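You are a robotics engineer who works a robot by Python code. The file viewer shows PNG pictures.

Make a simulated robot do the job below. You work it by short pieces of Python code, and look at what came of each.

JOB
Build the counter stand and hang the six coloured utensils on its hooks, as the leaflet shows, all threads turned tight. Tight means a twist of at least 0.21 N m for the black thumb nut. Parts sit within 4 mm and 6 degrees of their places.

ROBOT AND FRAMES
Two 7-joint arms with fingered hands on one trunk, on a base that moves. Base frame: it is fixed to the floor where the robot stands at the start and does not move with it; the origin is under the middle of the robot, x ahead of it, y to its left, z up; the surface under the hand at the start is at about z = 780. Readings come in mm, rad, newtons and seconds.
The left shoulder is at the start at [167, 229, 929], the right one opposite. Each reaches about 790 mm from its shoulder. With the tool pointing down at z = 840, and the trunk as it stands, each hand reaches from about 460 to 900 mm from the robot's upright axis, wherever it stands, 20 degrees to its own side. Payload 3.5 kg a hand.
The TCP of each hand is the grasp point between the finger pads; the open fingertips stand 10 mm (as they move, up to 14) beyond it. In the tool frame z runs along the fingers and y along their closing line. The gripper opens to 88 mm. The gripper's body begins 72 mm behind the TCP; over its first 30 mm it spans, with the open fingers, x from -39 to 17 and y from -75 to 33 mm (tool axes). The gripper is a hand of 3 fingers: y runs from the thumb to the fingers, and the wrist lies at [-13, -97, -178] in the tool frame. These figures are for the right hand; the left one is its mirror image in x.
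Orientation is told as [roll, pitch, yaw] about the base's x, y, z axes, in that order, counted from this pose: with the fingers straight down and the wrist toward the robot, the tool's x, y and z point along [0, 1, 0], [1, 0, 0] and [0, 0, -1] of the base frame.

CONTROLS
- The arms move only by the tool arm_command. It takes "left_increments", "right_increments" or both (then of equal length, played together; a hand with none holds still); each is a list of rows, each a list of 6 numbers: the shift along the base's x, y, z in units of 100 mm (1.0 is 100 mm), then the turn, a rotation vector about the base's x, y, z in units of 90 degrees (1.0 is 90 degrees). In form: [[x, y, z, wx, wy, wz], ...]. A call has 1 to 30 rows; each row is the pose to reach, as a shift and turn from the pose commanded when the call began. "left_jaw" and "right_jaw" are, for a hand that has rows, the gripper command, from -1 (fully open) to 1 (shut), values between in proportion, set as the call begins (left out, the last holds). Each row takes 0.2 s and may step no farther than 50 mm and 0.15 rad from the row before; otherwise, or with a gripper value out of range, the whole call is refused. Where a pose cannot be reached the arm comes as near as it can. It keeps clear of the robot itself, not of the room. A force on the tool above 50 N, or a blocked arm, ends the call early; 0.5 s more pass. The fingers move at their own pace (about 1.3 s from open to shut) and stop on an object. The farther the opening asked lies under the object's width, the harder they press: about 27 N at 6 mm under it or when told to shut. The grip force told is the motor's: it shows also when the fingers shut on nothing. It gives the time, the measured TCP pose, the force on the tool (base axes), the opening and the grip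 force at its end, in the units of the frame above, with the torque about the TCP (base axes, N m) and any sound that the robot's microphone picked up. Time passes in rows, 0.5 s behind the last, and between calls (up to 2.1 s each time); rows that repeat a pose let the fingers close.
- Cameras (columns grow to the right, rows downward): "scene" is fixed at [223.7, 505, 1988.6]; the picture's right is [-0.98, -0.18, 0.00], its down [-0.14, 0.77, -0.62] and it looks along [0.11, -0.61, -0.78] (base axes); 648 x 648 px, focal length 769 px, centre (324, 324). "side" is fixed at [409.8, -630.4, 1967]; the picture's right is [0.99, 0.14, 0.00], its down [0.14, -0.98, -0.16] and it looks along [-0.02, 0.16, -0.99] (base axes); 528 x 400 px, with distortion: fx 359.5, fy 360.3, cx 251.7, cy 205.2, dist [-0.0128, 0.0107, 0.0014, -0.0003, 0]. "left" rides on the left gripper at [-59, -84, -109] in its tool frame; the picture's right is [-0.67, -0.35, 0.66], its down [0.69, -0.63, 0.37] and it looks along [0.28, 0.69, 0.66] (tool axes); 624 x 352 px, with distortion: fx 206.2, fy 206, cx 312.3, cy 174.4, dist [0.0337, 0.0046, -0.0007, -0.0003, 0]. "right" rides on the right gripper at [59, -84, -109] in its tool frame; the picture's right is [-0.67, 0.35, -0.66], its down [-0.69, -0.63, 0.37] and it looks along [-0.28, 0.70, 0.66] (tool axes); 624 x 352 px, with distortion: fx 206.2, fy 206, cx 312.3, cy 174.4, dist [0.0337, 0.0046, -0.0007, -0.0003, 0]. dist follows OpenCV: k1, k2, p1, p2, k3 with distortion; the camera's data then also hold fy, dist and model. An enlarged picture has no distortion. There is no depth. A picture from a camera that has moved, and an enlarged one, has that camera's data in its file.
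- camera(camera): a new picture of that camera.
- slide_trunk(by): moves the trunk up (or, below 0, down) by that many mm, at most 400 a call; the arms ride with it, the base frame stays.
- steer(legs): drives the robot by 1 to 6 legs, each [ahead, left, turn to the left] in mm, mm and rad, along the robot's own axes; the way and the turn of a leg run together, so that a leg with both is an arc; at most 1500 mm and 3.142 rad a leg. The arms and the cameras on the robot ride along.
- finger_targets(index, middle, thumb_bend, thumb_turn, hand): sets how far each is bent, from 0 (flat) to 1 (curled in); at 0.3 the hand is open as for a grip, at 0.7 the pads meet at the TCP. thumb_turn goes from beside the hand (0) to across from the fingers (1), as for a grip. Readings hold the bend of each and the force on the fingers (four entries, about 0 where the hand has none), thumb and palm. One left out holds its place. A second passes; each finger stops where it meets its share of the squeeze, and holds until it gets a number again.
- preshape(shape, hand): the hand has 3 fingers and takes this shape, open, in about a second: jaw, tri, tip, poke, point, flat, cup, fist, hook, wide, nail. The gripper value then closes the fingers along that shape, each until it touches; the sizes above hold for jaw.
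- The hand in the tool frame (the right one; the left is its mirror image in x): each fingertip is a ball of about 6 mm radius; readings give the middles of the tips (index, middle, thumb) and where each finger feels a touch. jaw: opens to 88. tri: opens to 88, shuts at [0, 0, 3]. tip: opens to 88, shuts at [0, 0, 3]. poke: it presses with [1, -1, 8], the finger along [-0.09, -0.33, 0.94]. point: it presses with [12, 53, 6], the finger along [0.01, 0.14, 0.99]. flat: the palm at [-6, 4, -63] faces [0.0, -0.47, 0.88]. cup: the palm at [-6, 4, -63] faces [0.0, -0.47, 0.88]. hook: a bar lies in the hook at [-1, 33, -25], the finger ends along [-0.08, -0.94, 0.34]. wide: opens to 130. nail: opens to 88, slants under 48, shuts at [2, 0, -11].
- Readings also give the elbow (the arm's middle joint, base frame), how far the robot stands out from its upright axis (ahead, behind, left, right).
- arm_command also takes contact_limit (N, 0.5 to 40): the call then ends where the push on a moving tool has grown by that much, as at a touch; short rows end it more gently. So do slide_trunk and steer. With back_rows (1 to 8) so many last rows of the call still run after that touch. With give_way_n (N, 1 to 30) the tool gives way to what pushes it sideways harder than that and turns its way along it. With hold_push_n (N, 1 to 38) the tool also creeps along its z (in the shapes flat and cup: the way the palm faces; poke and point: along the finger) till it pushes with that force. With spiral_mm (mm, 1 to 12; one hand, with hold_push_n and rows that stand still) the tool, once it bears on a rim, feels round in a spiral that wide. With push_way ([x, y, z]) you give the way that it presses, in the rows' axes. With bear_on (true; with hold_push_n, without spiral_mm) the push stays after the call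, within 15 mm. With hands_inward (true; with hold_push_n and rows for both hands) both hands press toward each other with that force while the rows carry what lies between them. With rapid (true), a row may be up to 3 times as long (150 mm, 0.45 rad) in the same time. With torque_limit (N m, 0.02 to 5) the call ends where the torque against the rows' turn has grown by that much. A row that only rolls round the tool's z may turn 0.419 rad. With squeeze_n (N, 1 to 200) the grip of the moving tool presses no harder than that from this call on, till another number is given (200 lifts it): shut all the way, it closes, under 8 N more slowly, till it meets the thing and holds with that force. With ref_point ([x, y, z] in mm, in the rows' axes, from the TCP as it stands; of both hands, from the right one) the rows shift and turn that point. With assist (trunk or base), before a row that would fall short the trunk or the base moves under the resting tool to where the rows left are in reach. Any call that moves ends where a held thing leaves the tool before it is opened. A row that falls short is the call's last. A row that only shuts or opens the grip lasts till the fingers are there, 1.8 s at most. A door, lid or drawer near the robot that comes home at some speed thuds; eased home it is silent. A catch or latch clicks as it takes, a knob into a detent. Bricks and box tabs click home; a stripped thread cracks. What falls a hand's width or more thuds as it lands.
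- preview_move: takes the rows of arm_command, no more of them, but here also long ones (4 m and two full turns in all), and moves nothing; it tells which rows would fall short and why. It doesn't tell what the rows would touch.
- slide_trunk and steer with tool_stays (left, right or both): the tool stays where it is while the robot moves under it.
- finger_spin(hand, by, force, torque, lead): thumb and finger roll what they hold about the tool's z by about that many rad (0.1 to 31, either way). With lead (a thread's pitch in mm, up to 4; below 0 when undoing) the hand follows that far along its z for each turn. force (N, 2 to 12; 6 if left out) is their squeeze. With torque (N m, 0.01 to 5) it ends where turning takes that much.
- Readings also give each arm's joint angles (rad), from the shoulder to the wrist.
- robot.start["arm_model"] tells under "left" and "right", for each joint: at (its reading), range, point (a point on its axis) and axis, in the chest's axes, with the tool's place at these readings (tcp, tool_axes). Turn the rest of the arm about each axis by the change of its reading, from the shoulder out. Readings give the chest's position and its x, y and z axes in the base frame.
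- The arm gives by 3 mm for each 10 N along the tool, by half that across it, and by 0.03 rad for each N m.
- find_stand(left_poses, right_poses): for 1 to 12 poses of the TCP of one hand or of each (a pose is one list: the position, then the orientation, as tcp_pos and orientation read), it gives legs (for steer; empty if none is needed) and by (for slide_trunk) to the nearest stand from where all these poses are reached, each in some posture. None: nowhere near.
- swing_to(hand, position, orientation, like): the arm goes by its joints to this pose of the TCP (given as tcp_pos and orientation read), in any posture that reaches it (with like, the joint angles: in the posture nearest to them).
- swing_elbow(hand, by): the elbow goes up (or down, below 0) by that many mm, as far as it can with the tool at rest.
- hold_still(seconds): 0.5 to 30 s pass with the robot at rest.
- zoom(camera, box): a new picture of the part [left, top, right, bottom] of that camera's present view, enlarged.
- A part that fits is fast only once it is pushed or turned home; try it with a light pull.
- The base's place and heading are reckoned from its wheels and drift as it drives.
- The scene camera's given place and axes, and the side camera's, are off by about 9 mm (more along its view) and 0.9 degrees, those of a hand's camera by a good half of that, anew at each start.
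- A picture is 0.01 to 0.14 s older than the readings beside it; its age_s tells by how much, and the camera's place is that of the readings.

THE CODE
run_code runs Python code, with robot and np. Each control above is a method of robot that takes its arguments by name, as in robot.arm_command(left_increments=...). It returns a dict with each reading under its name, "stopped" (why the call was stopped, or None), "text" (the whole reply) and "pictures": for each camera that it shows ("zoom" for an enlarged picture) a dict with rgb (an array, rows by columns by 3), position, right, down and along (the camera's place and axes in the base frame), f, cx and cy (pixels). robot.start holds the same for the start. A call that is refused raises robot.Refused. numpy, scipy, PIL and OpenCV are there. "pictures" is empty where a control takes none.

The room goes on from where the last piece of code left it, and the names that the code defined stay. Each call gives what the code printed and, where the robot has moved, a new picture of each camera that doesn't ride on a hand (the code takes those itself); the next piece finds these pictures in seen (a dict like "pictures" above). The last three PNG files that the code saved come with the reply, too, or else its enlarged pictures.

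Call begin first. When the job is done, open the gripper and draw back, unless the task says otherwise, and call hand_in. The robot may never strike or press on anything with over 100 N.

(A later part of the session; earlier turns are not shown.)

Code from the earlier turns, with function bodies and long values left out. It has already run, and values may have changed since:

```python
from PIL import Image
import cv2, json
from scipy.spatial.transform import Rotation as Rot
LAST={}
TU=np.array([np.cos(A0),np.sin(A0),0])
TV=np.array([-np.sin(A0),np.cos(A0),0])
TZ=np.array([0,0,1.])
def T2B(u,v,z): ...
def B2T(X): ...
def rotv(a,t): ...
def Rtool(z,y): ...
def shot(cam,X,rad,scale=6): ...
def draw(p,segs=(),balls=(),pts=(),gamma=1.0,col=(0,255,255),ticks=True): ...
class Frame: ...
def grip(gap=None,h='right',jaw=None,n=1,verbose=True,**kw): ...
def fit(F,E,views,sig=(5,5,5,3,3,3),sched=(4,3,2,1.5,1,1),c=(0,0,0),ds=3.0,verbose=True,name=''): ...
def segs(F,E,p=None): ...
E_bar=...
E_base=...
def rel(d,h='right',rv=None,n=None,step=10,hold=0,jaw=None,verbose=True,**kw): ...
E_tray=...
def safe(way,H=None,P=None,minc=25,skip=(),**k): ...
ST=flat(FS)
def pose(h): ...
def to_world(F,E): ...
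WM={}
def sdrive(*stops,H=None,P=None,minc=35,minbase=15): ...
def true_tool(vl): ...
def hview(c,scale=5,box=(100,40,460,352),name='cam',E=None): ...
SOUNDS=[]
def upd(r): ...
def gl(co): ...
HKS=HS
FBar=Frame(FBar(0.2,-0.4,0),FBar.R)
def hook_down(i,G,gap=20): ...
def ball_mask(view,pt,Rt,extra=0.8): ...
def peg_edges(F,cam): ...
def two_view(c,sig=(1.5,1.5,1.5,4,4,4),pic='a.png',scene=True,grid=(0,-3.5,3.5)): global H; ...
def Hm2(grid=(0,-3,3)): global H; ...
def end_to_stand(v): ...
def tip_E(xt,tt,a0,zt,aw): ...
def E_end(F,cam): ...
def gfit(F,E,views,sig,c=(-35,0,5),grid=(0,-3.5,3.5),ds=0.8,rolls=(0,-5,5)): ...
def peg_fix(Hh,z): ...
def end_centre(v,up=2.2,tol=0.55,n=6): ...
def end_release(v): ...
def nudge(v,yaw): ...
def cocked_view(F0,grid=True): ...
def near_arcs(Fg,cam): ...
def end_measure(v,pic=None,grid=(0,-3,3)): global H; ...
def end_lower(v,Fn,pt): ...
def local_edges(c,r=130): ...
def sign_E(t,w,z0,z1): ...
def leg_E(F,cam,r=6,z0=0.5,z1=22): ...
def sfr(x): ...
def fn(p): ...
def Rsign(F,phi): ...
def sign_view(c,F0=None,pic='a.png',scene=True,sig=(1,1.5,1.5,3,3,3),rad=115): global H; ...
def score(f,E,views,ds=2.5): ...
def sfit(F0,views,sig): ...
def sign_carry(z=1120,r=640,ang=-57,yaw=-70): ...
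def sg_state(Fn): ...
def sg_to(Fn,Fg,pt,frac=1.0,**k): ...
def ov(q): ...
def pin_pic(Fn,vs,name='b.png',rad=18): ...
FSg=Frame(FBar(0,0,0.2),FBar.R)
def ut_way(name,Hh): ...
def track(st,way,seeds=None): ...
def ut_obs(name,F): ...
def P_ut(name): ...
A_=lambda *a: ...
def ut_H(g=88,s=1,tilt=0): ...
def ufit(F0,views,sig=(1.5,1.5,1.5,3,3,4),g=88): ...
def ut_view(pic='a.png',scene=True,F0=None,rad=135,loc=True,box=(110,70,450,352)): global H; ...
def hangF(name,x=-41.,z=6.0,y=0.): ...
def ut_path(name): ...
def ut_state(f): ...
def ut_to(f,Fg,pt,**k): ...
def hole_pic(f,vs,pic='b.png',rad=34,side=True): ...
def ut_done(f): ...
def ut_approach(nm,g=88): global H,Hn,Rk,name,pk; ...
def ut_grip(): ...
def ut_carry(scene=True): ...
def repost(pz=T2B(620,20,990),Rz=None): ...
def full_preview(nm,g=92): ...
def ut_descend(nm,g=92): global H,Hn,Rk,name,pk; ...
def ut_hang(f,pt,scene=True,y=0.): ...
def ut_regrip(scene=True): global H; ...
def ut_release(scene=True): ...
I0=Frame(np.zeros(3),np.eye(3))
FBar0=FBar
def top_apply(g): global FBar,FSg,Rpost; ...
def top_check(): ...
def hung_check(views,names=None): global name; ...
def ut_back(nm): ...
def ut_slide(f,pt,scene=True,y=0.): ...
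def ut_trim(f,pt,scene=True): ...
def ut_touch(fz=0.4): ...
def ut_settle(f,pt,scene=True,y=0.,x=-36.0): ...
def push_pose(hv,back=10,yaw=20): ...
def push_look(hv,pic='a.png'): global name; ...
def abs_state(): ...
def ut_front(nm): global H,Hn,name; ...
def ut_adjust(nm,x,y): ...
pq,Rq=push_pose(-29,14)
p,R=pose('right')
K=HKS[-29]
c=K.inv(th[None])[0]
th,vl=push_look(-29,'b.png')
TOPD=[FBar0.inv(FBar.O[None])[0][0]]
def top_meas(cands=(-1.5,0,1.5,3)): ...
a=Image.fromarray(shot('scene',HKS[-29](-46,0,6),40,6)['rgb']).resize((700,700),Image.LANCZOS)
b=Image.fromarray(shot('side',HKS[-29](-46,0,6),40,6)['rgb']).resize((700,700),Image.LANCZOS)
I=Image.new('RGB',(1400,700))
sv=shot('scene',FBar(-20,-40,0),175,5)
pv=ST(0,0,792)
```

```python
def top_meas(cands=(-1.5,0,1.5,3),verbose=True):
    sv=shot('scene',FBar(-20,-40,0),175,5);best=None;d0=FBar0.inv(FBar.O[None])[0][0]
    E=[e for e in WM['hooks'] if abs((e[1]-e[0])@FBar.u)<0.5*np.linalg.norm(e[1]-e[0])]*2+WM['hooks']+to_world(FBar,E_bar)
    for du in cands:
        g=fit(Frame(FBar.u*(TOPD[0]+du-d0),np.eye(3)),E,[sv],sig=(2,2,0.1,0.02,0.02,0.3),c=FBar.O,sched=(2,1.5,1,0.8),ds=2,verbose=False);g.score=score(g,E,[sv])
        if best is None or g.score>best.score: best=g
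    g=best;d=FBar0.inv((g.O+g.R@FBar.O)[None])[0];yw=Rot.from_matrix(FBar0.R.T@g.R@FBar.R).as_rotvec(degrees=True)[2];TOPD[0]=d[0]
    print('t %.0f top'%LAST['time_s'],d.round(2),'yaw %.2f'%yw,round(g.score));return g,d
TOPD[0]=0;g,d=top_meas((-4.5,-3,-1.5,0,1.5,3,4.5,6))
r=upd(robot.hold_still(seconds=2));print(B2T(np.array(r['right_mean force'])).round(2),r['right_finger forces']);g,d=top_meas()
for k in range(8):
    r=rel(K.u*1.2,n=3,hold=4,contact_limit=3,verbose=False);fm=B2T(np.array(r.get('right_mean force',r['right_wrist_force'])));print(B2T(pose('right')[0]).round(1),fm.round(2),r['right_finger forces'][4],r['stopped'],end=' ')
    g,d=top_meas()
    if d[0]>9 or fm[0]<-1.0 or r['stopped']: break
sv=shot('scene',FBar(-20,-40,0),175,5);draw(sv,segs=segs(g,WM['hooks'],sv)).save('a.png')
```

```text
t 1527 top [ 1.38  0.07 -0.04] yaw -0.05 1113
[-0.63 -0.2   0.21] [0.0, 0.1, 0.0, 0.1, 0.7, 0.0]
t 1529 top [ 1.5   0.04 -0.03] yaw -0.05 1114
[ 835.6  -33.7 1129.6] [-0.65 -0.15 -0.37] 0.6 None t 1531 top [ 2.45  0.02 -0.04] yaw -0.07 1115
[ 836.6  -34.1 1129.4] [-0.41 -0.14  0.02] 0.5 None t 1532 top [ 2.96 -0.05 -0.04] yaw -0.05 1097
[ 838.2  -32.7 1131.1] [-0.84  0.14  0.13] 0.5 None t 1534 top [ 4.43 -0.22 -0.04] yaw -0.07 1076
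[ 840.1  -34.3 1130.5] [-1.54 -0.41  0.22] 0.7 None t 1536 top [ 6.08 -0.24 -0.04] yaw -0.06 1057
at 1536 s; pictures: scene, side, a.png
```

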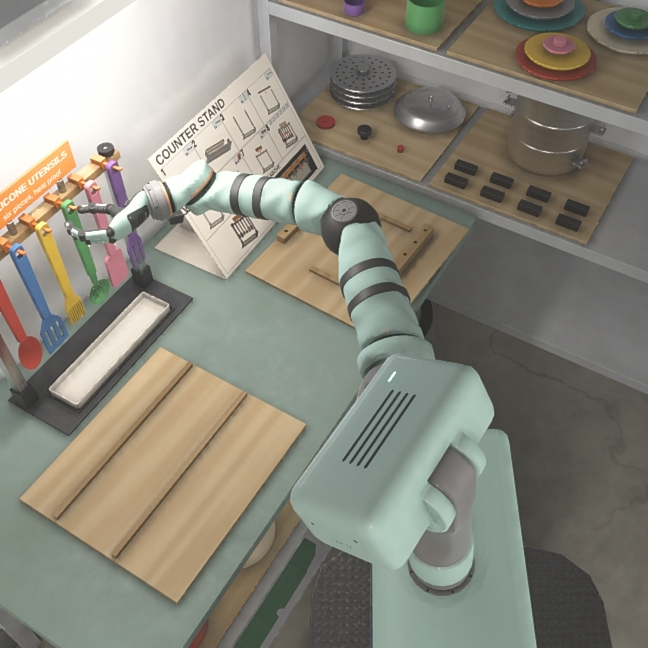

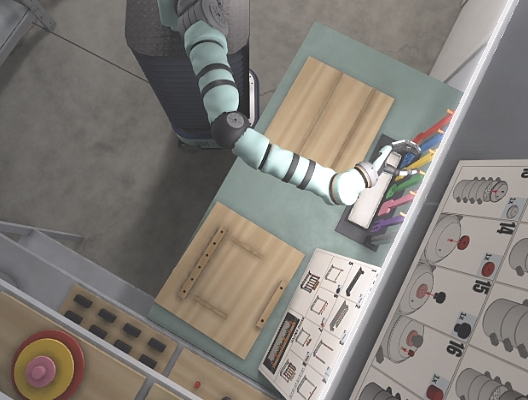

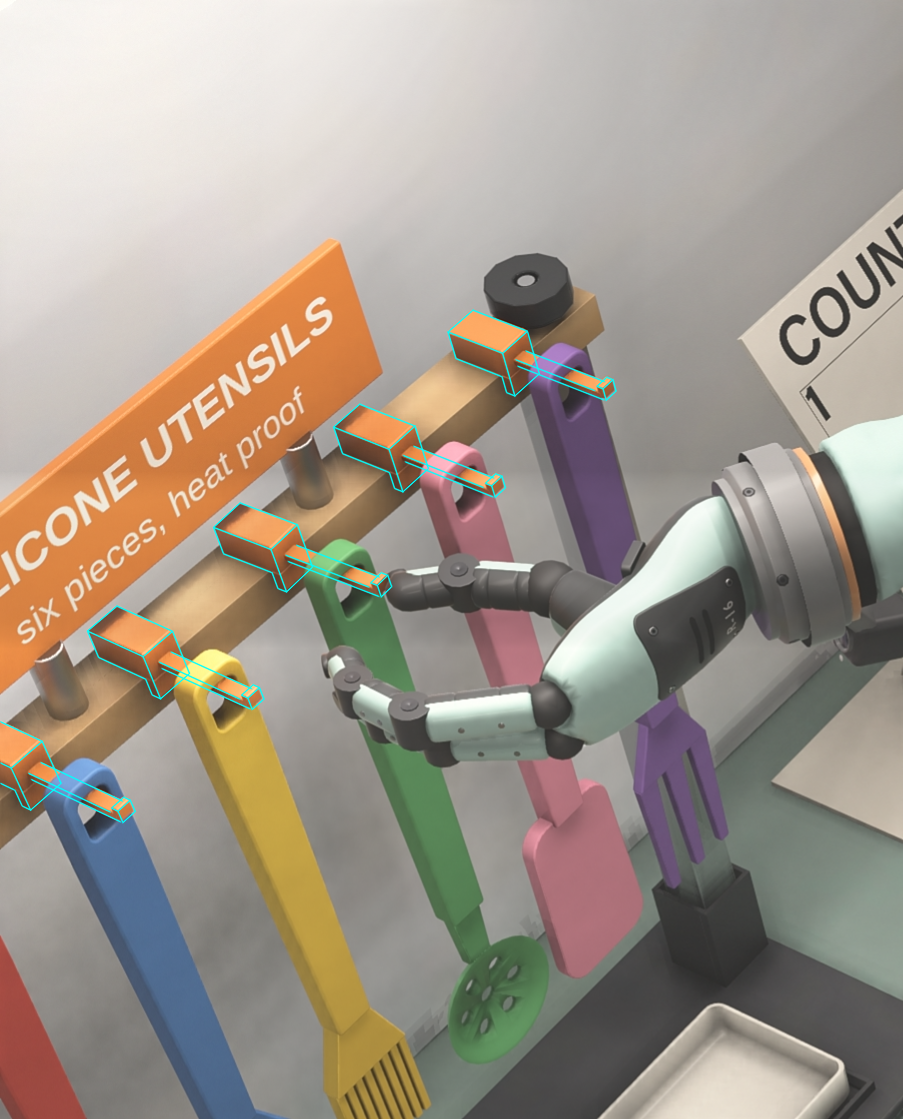

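```python
def ease_back(n=7):
    for k in range(n):
        r=rel(-K.u*1.8,n=10,hold=2,verbose=False);print(B2T(pose('right')[0]).round(1),r['right_finger forces'][4],end=' ');g,d=top_meas((-3,-1.5,0,1.5))
    return g,d
g,d=ease_back()
upd(robot.hold_still(seconds=4));g,d=top_meas()
sv=shot('scene',FBar(-20,-40,0),175,5);draw(sv,segs=segs(g,WM['hooks'],sv)).save('a.png')
```

```text
[ 837.8  -34.3 1129.7] 0.7 t 1538 top [ 5.86 -0.27 -0.04] yaw -0.07 1052
[ 836.7  -33.9 1129.7] 0.4 t 1541 top [ 3.39 -0.11 -0.04] yaw -0.05 1089
[ 835.3  -34.  1129.3] 0.5 t 1544 top [ 1.77  0.03 -0.03] yaw -0.05 1107
[ 833.3  -35.8 1129.5] 0.3 t 1546 top [ 0.32  0.06 -0.03] yaw -0.07 1116
[ 831.5  -34.7 1129.3] 0.1 t 1548 top [ 0.29  0.06 -0.04] yaw -0.08 1108
[ 829.4  -36.  1129.4] 0.0 t 1551 top [ 0.26  0.06 -0.04] yaw -0.06 1116
[ 827.3  -34.1 1129.7] 0.0 t 1554 top [ 0.28  0.07 -0.04] yaw -0.07 1110
t 1558 top [ 0.28  0.04 -0.04] yaw -0.09 1112
at 1558 s; pictures: scene, side, a.png
```

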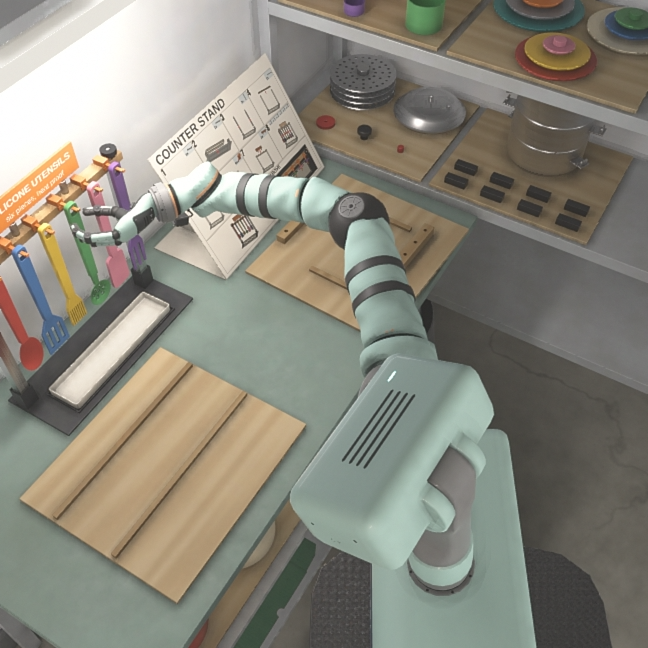

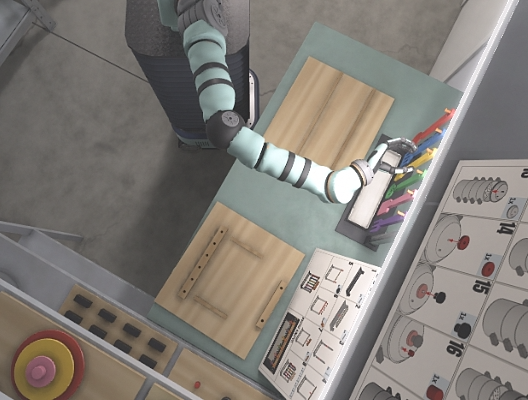

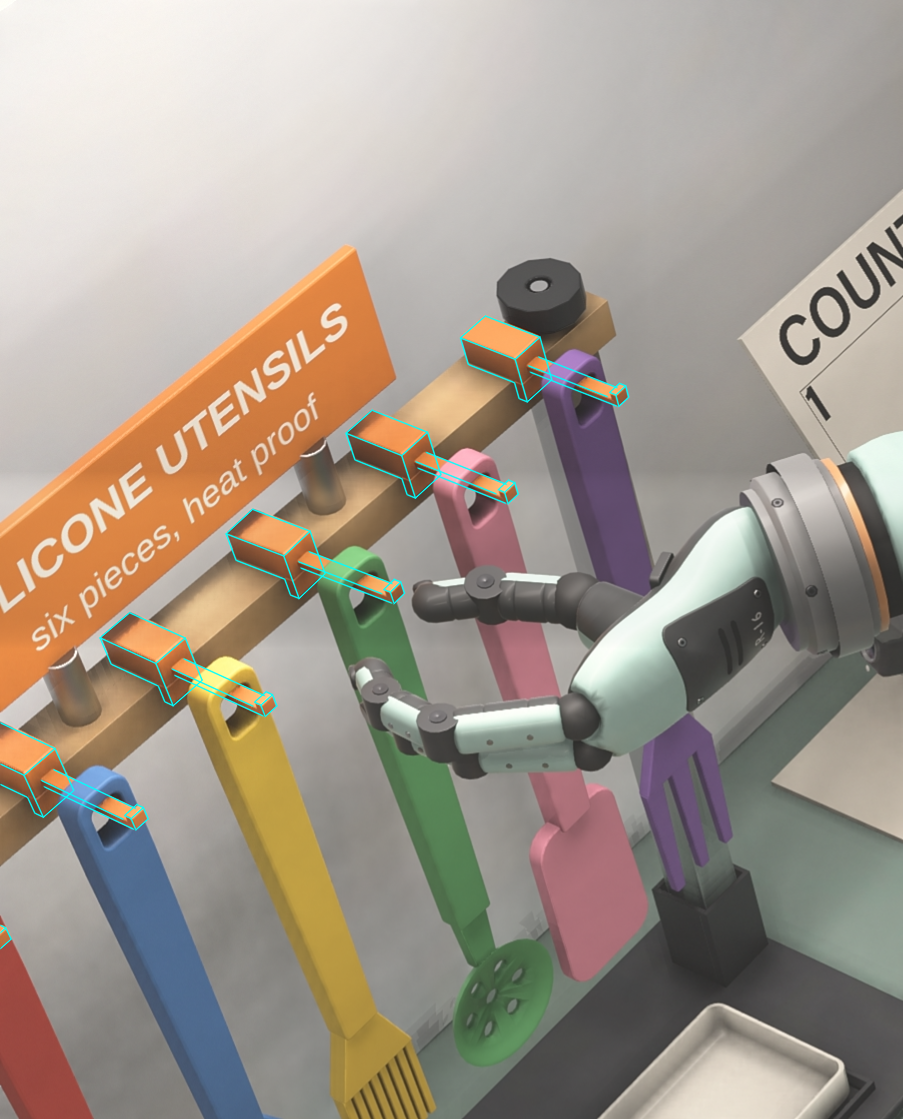

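```python
top_apply(g)
p,R=pose('right')
Rl=rotv(TZ,np.radians(-25))@rotv(TV,np.radians(35))@Rtool(TU,TV)
safe([(p-TU*60,R),(T2B(640,-10,1120),Rl)],minc=5,step=15,ang=0.08,hold=1)
upd(robot.hold_still(seconds=3))
vl=hview(FBar(-30,0,-100),name='cam',box=(0,0,480,352),scale=4);vm=ball_mask(dict(vl),*true_tool(vl),1.5)
sv=shot('scene',ST(-30,0,985),290,5)
hung_check([sv,vm]);abs_state()
fs=sfit(FSg,[sv,vm],(1,1.5,1.5,3,3,3));print('sign',end=' ');sg_state(fs);print('sign from base',(ST.inv(fs.O[None])[0]-[0,0,1125.1]).round(1))
fb=fit(ST,E_base,[sv,vm],sig=(2,2,0.2,0.05,0.05,0.5),c=(0,0,790),name='base')
Ft=Frame(ST(-62.2+1.3,0.4,808.4),ST.R);ft=fit(Ft,E_tray,[sv,vm],sig=(2,2,1,1,1,1),name='tray')
Image.fromarray(vl['rgb']).save('a.png');Image.fromarray(sv['rgb']).save('b.png')
```

```text
top now at [ 0.28  0.04 -0.04] yaw [-0.   -0.01 -0.09]
stop:  T [ 640.4  -10.8 1119.8] F(T) [-0.1  0.2 -0.9] M [0.02 0.01 0.01] gap 31.8 q [-0.35  1.43  0.86  2.3  -2.52  1.32  2.43] elbT [ 326. -265. 1132.]
cam fit x [ 0.05  0.28  0.89 -0.03 -0.14  0.04] sd [0.09 0.05 0.06 0.02 0.03 0.03] inliers 1894 / 2546 [2546]
purple 507 582 [0.19 0.16 0.25 0.49 0.16 0.11]   hole middle in hook frame [-34.8   0.7  -2.5] rot about u,v,z [-0.  -0.2 -0.2]
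pink 572 584 [0.2  0.13 0.2  0.49 0.12 0.08]   hole middle in hook frame [-37.    1.1  -2.4] rot about u,v,z [-0.1 -0.2  1.5]
green 435 457 [0.19 0.15 0.23 0.69 0.15 0.09]   hole middle in hook frame [-37.    0.3  -2.2] rot about u,v,z [-0.  -0.2 -1.4]
yellow 441 495 [0.27 0.13 0.24 0.59 0.14 0.08]   hole middle in hook frame [-36.5   0.8  -2.1] rot about u,v,z [-0.  -0.  -0.4]
blue 433 482 [0.21 0.15 0.25 0.62 0.14 0.08]   hole middle in hook frame [-36.2  -0.1  -2.2] rot about u,v,z [-0.  -0.2  0.7]
red 300 347 [0.27 0.18 0.35 0.81 0.19 0.1 ]   hole middle in hook frame [-36.2  -0.1  -2. ] rot about u,v,z [-0.   0.  -0.6]
purple from base: hole [-34.7  -1.   -2.5] middle [-34.3  -1.   -2.5]
pink from base: hole [-36.8  -0.7  -2.4] middle [-36.5  -0.9  -2.4]
green from base: hole [-36.7  -2.6  -2.3] middle [-36.4  -2.6  -2.3]
yellow from base: hole [-36.2  -0.2  -2.1] middle [-36.1  -0.3  -2.1]
blue from base: hole [-35.8  -1.2  -2.2] middle [-35.4  -1.2  -2.2]
red from base: hole [-35.7  -0.9  -2. ] middle [-35.7  -1.   -2. ]
sign pin tips L [ -0.1  -0.8 -14.1] R [  0.6  -0.8 -13.8] rot [-0.2 -0.1  0.4]
sign from base [ 0.5 -1.4  0. ]
base fit x [ 0.16  0.05 -0.   -0.    0.    0.04] sd [0.1  0.07 0.1  0.03 0.04 0.03] inliers 959 / 1091 [556, 535]
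tray fit x [-0.69  0.03  0.34 -0.11 -0.17 -0.06] sd [0.19 0.13 0.22 0.11 0.12 0.1 ] inliers 420 / 427 [213, 214]
at 1566 s; pictures: scene, side, a.png, b.png
```

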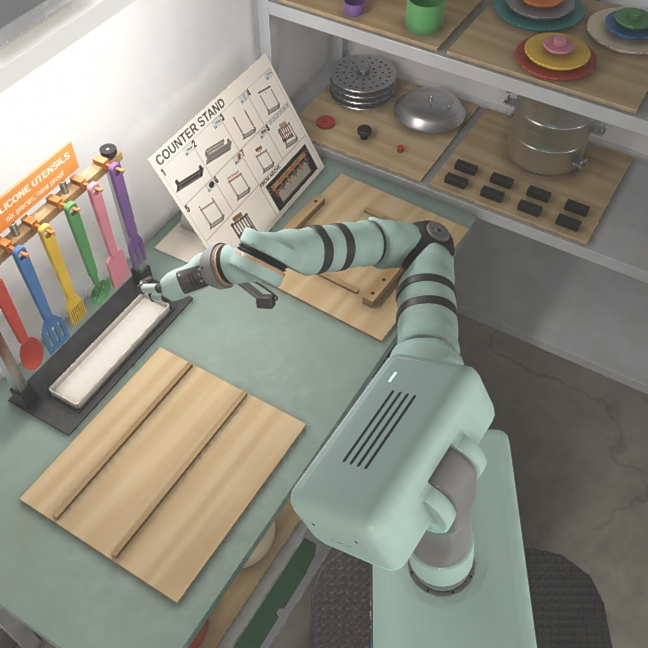

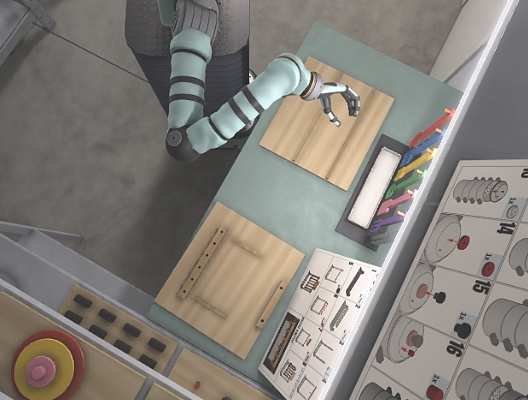

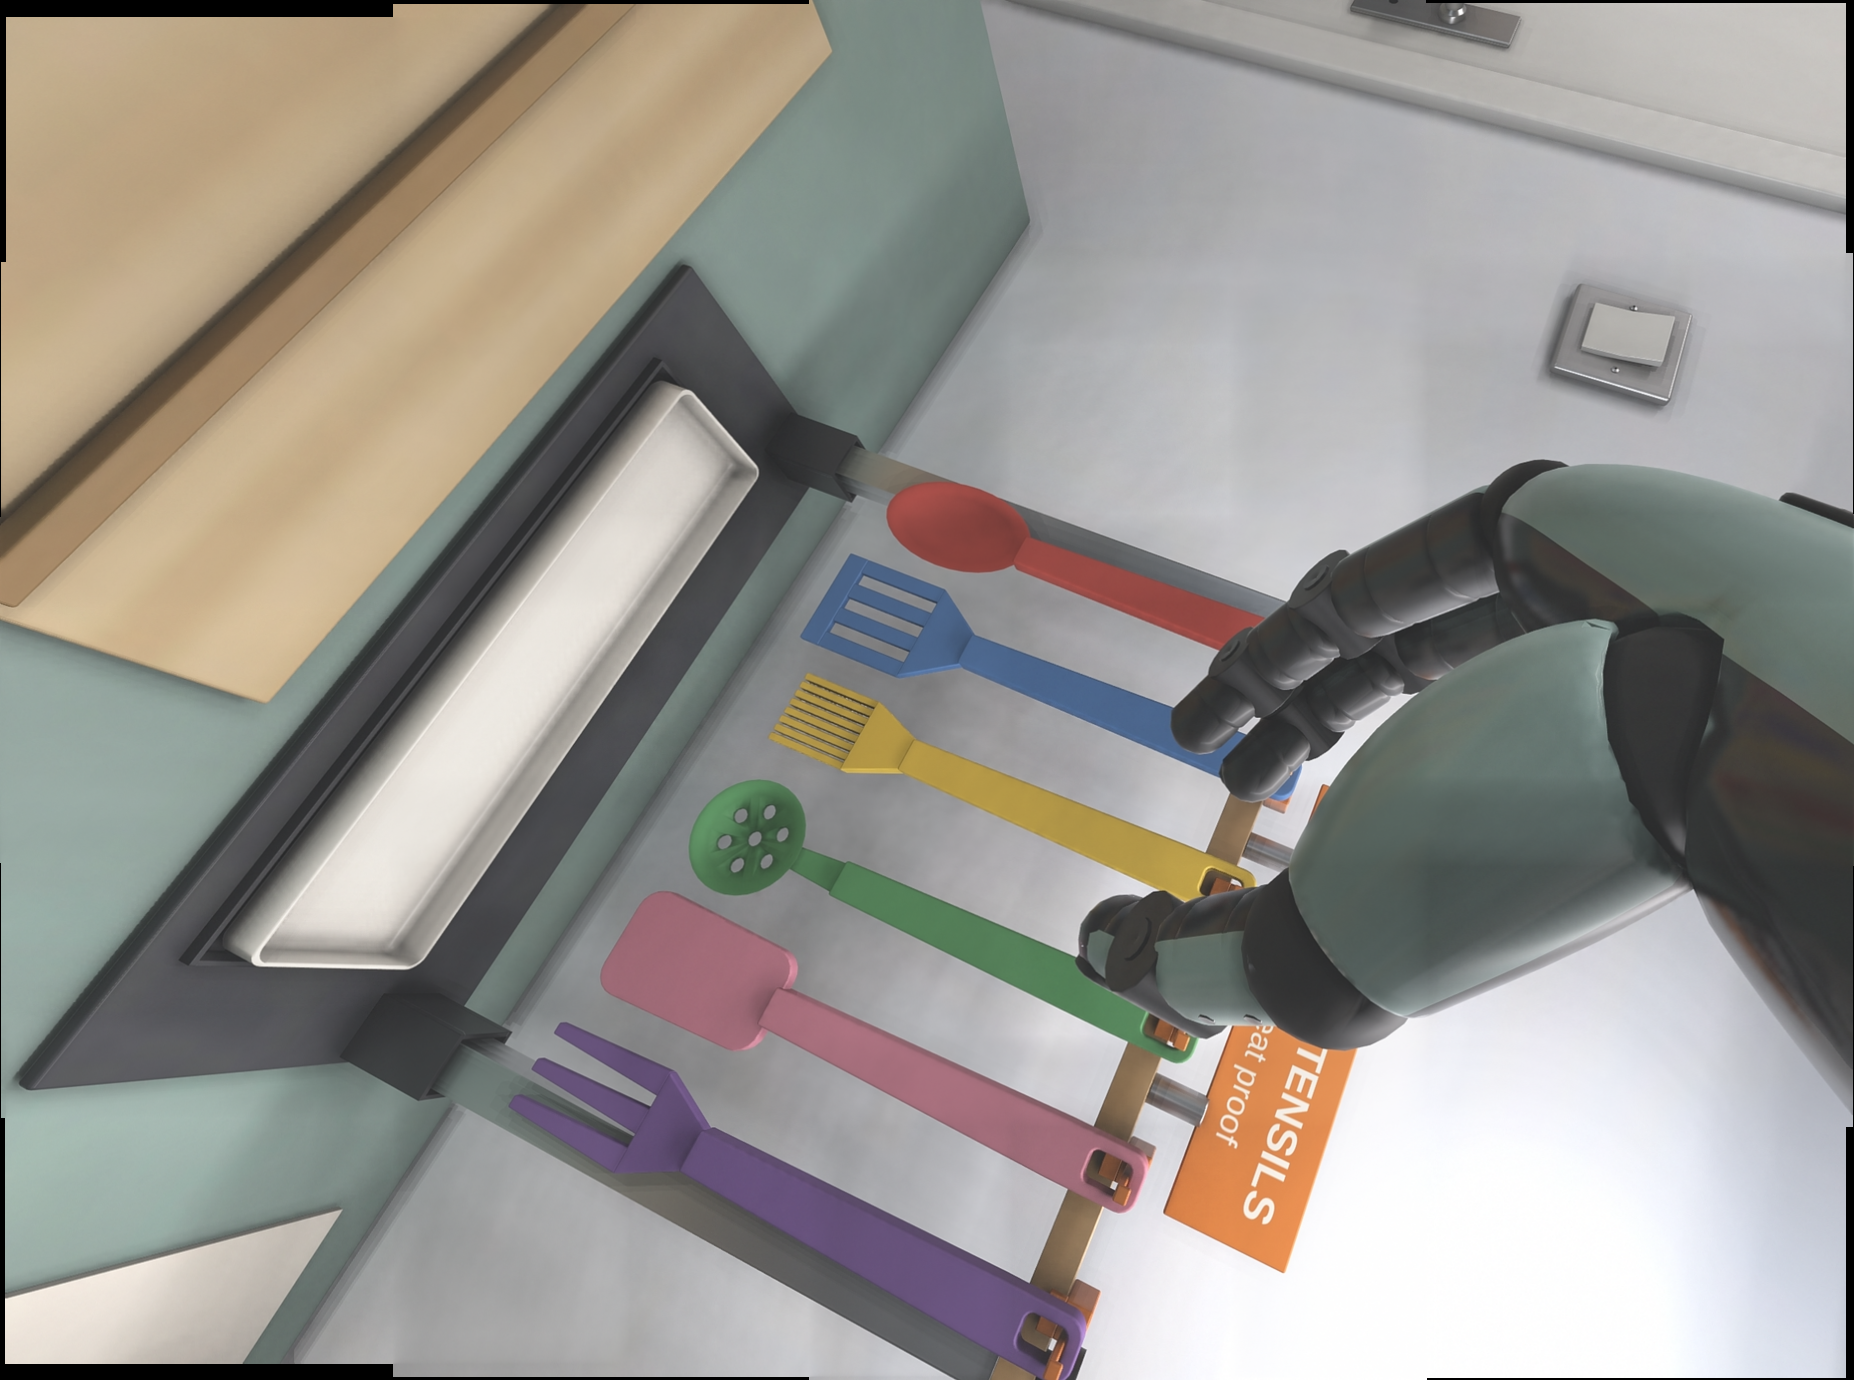

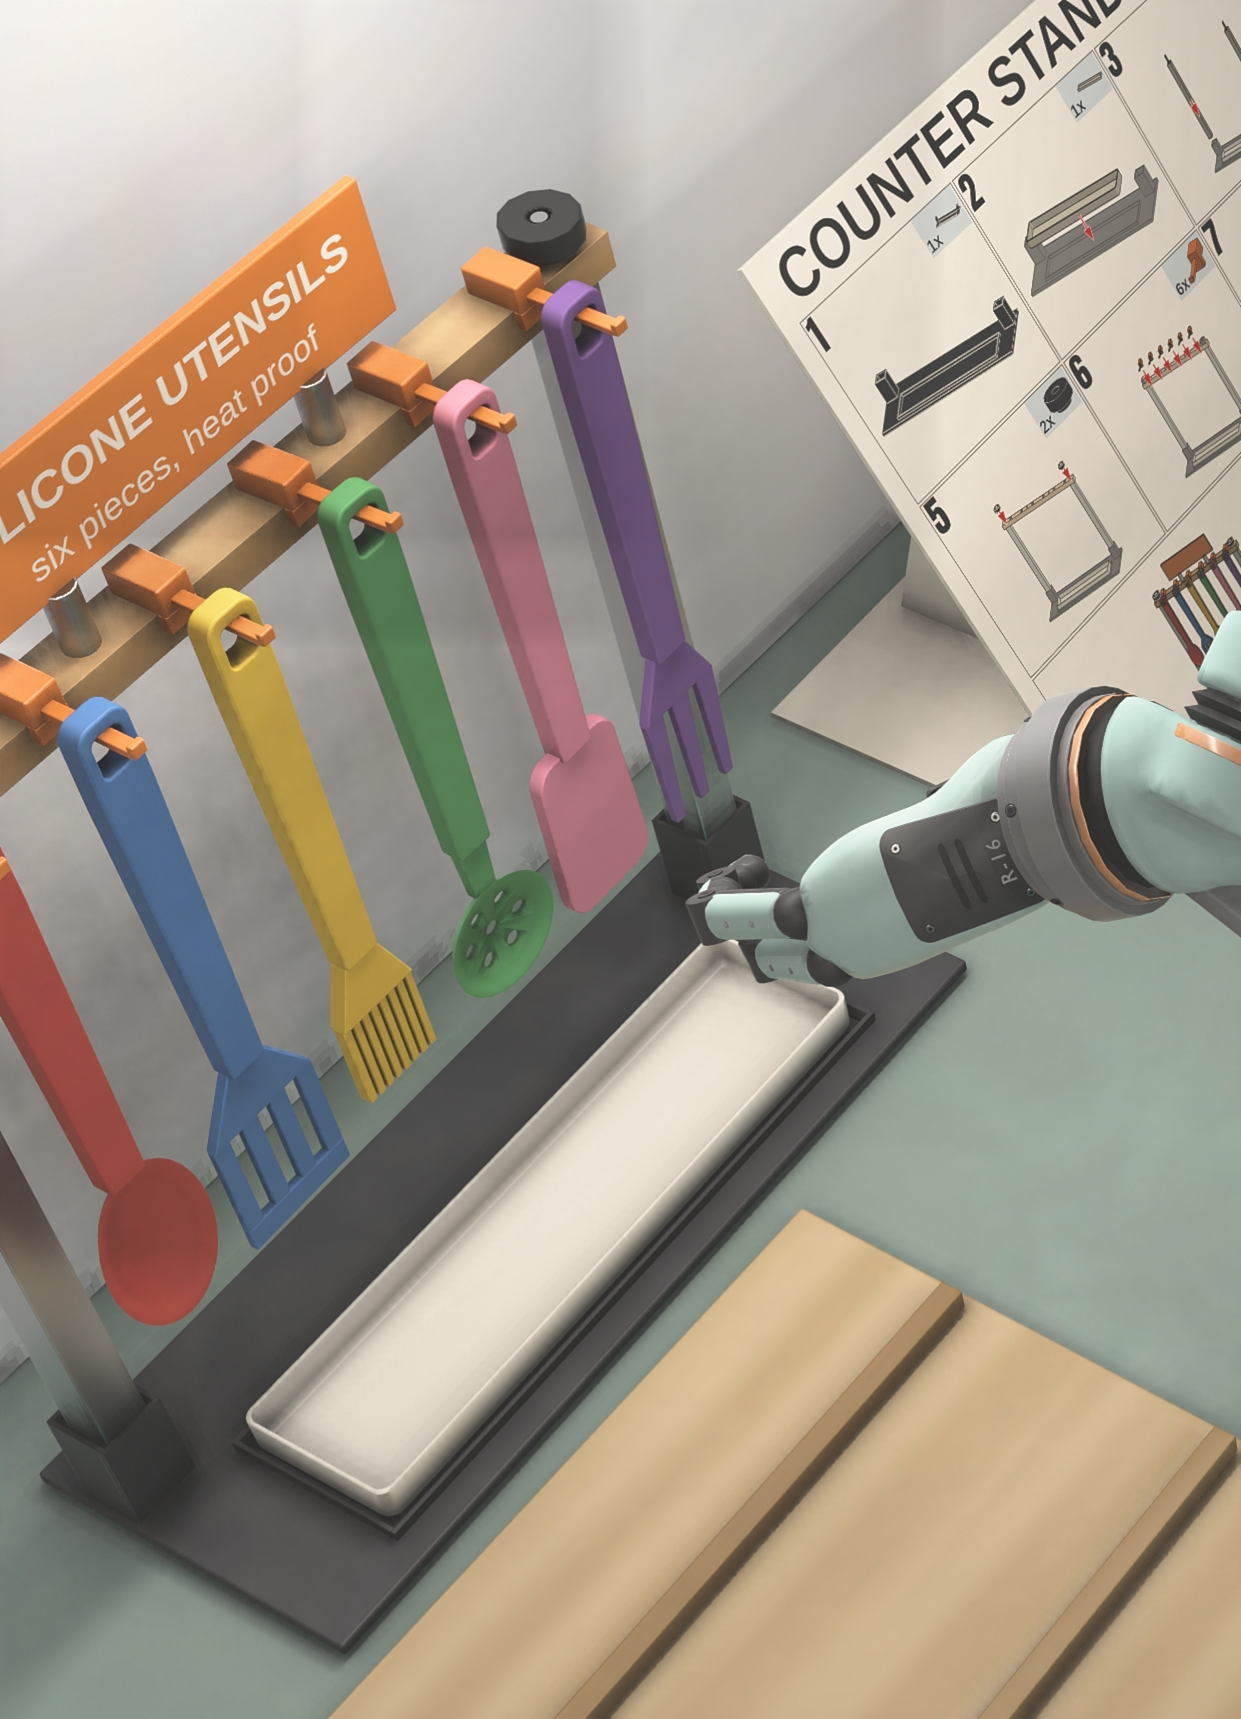

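```python
grip(jaw=-1,n=6,squeeze_n=200)
p,R=pose('right')
sdrive((-130,200,None))
upd(robot.hold_still(seconds=8));g,d=top_meas()
ims=[]
for cam in('scene','side'):
    a=robot.start['pictures'][cam]['rgb'];b=robot.camera(camera=cam)['pictures'][cam]['rgb']
    df=np.clip(np.abs(cv2.GaussianBlur(a,(3,3),0).astype(int)-cv2.GaussianBlur(b,(3,3),0).astype(int))*3,0,255).astype(np.uint8)
    ims.append(np.concatenate([a,b,df],1))
Image.fromarray(ims[0]).save('a.png');Image.fromarray(ims[1]).save('b.png')
sv=shot('scene',ST(-30,0,985),290,4);Image.fromarray(sv['rgb']).save('c.png')
hung_check([sv],['purple','pink','green','yellow','blue'])
print(SOUNDS, LAST['right_finger_gap'], B2T(pose('right')[0]).round(0))
```

```text
gap 81.9 grip 0.1 tips [[4.8, 49.0, 1.8], [-10.5, 49.6, 4.2], [-0.3, -49.7, 0.4]] ff [0.0, 0.0, 0.0, 0.1, 0.0, 0.0] F [-0.4, -0.6, -0.6] None
drive clearance [('base/table', 64), ('arm29', 175), ('arm87', 177), ('arm-29', 190)]
drive None [-133.4  196.6   29. ] [475.0, 252.0, 462.0, 606.0]
t 1583 top [ 0.24  0.05 -0.04] yaw -0.06 1121
purple 290 292 [0.38 0.39 0.43 0.6  0.18 0.17]   hole middle in hook frame [-34.3   0.3  -2.4] rot about u,v,z [ 0.  -0.2 -0.7]
pink 290 292 [0.38 0.37 0.42 0.58 0.17 0.16]   hole middle in hook frame [-37.    1.2  -2.4] rot about u,v,z [-0.2 -0.2  1.2]
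green 285 292 [0.38 0.33 0.44 0.68 0.18 0.14]   hole middle in hook frame [-37.    0.4  -2.2] rot about u,v,z [-0.  -0.1 -1. ]
yellow 282 292 [0.38 0.31 0.45 0.67 0.18 0.14]   hole middle in hook frame [-37.    1.1  -2.2] rot about u,v,z [-0.1 -0.2 -0.3]
blue 282 292 [0.38 0.3  0.46 0.69 0.19 0.13]   hole middle in hook frame [-36.5   0.1  -2.2] rot about u,v,z [ 0.  -0.1  0.8]
[(738.6, 'snap'), (815.6, 'snap'), (879.6, 'snap'), (974.5, 'snap'), (1063.5, 'snap')] 81.9 [ 464.  -11. 1120.]
at 1586 s; pictures: scene, side, a.png, b.png, c.png
```

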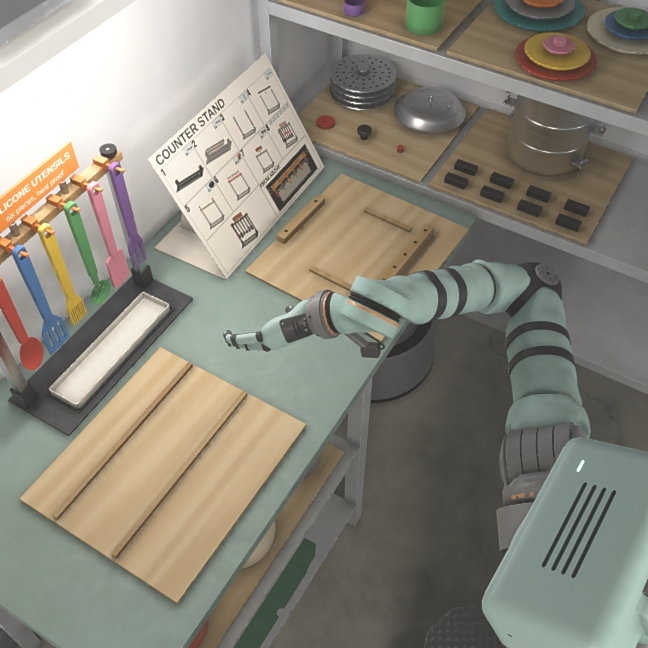

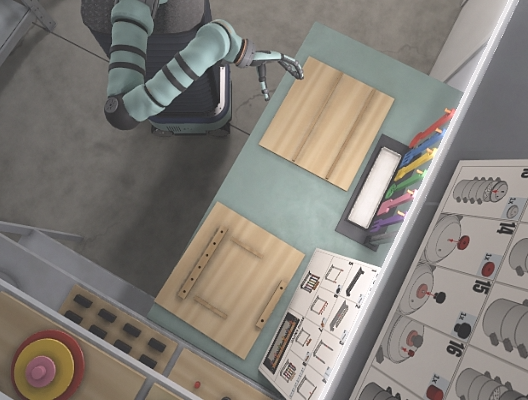

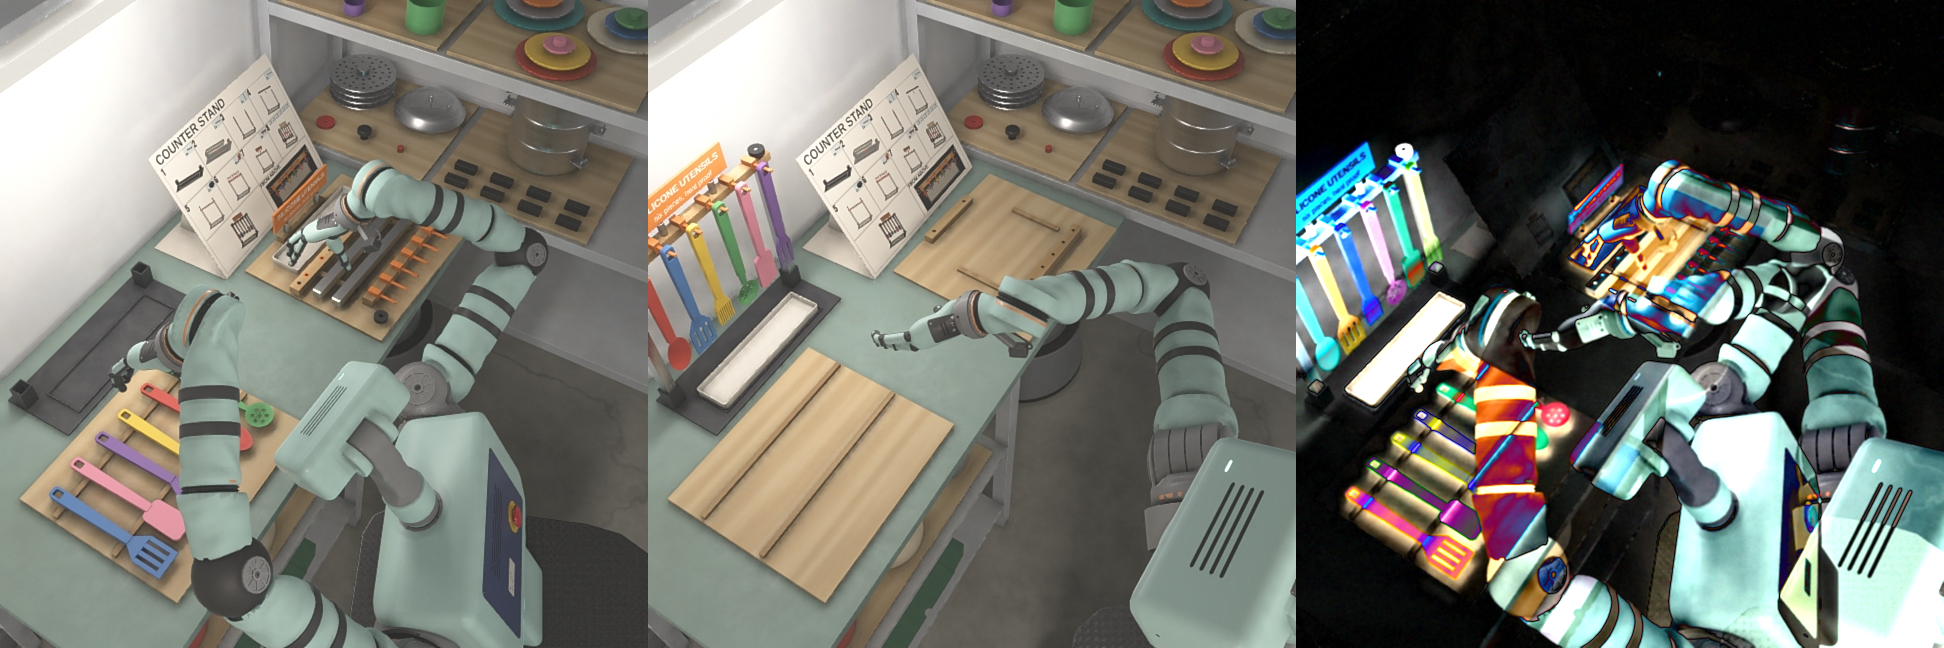

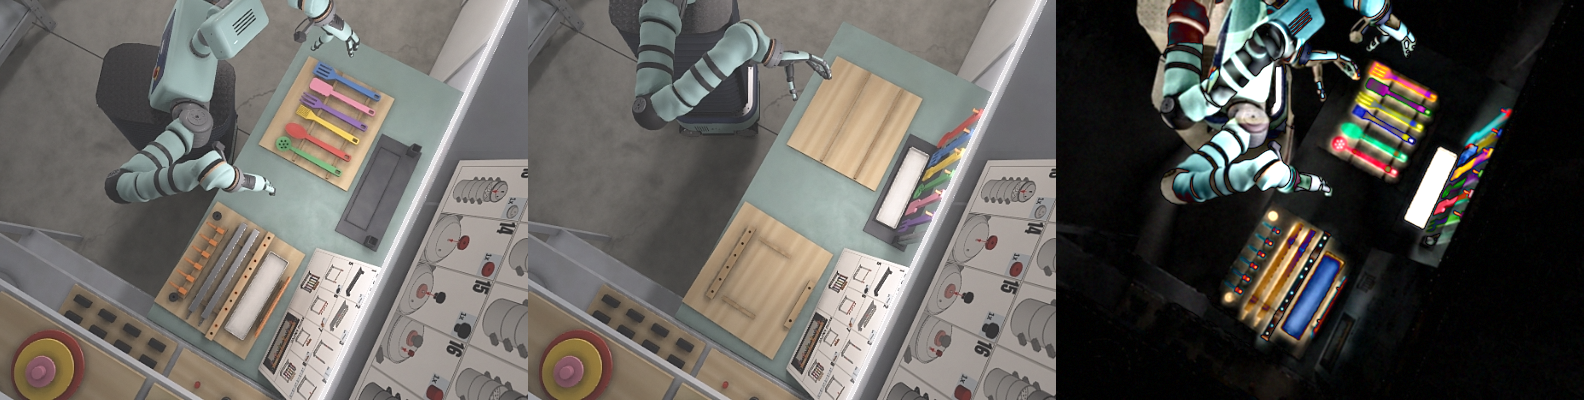

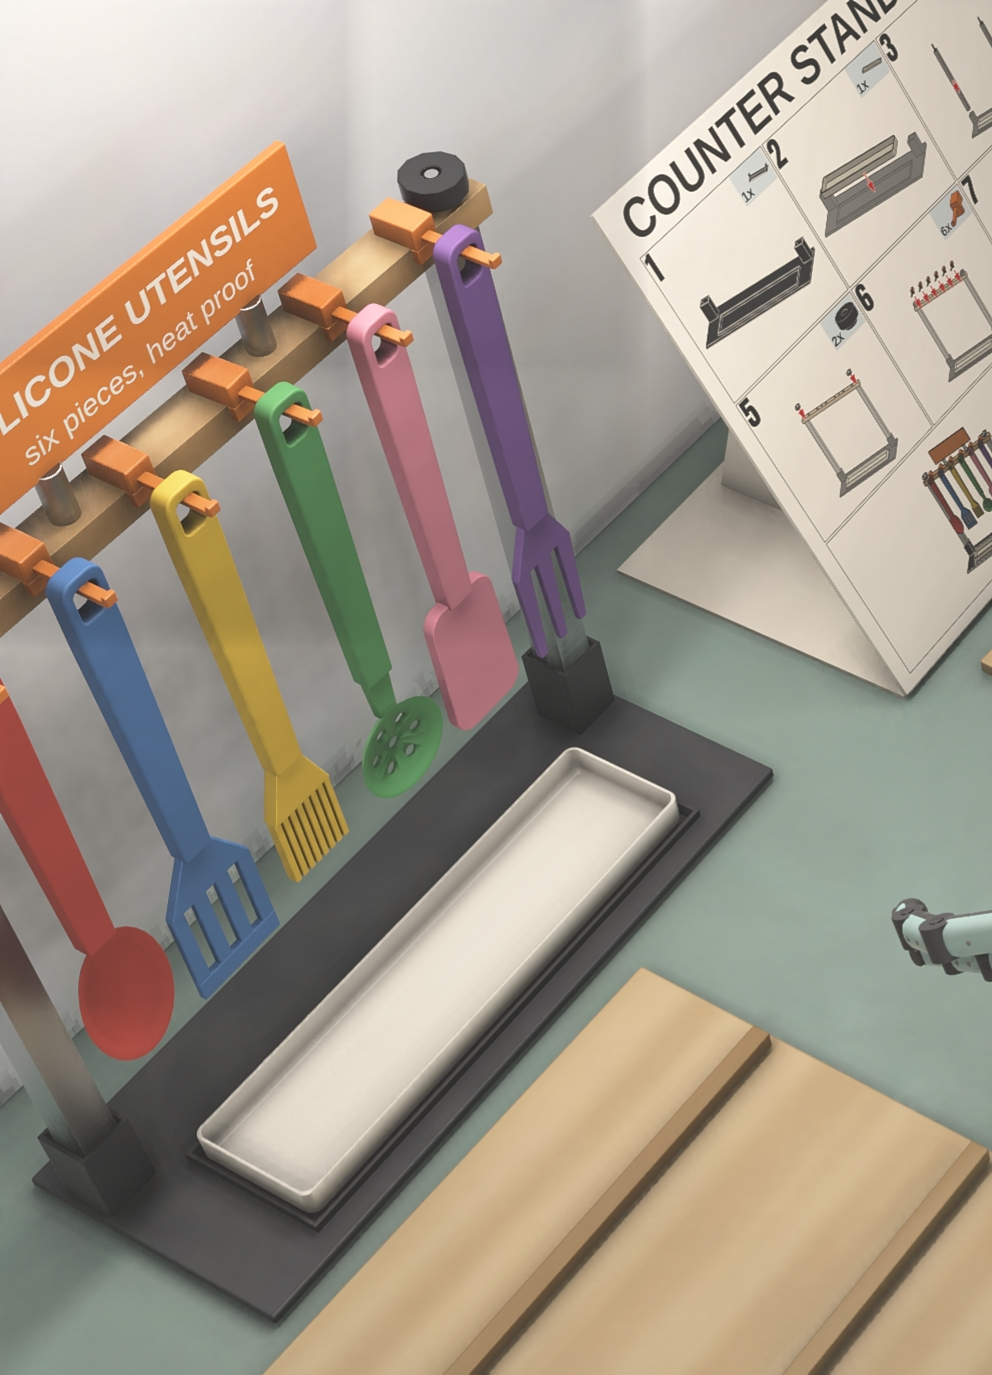

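Request:
hand_in()

```text
Handed in.
```

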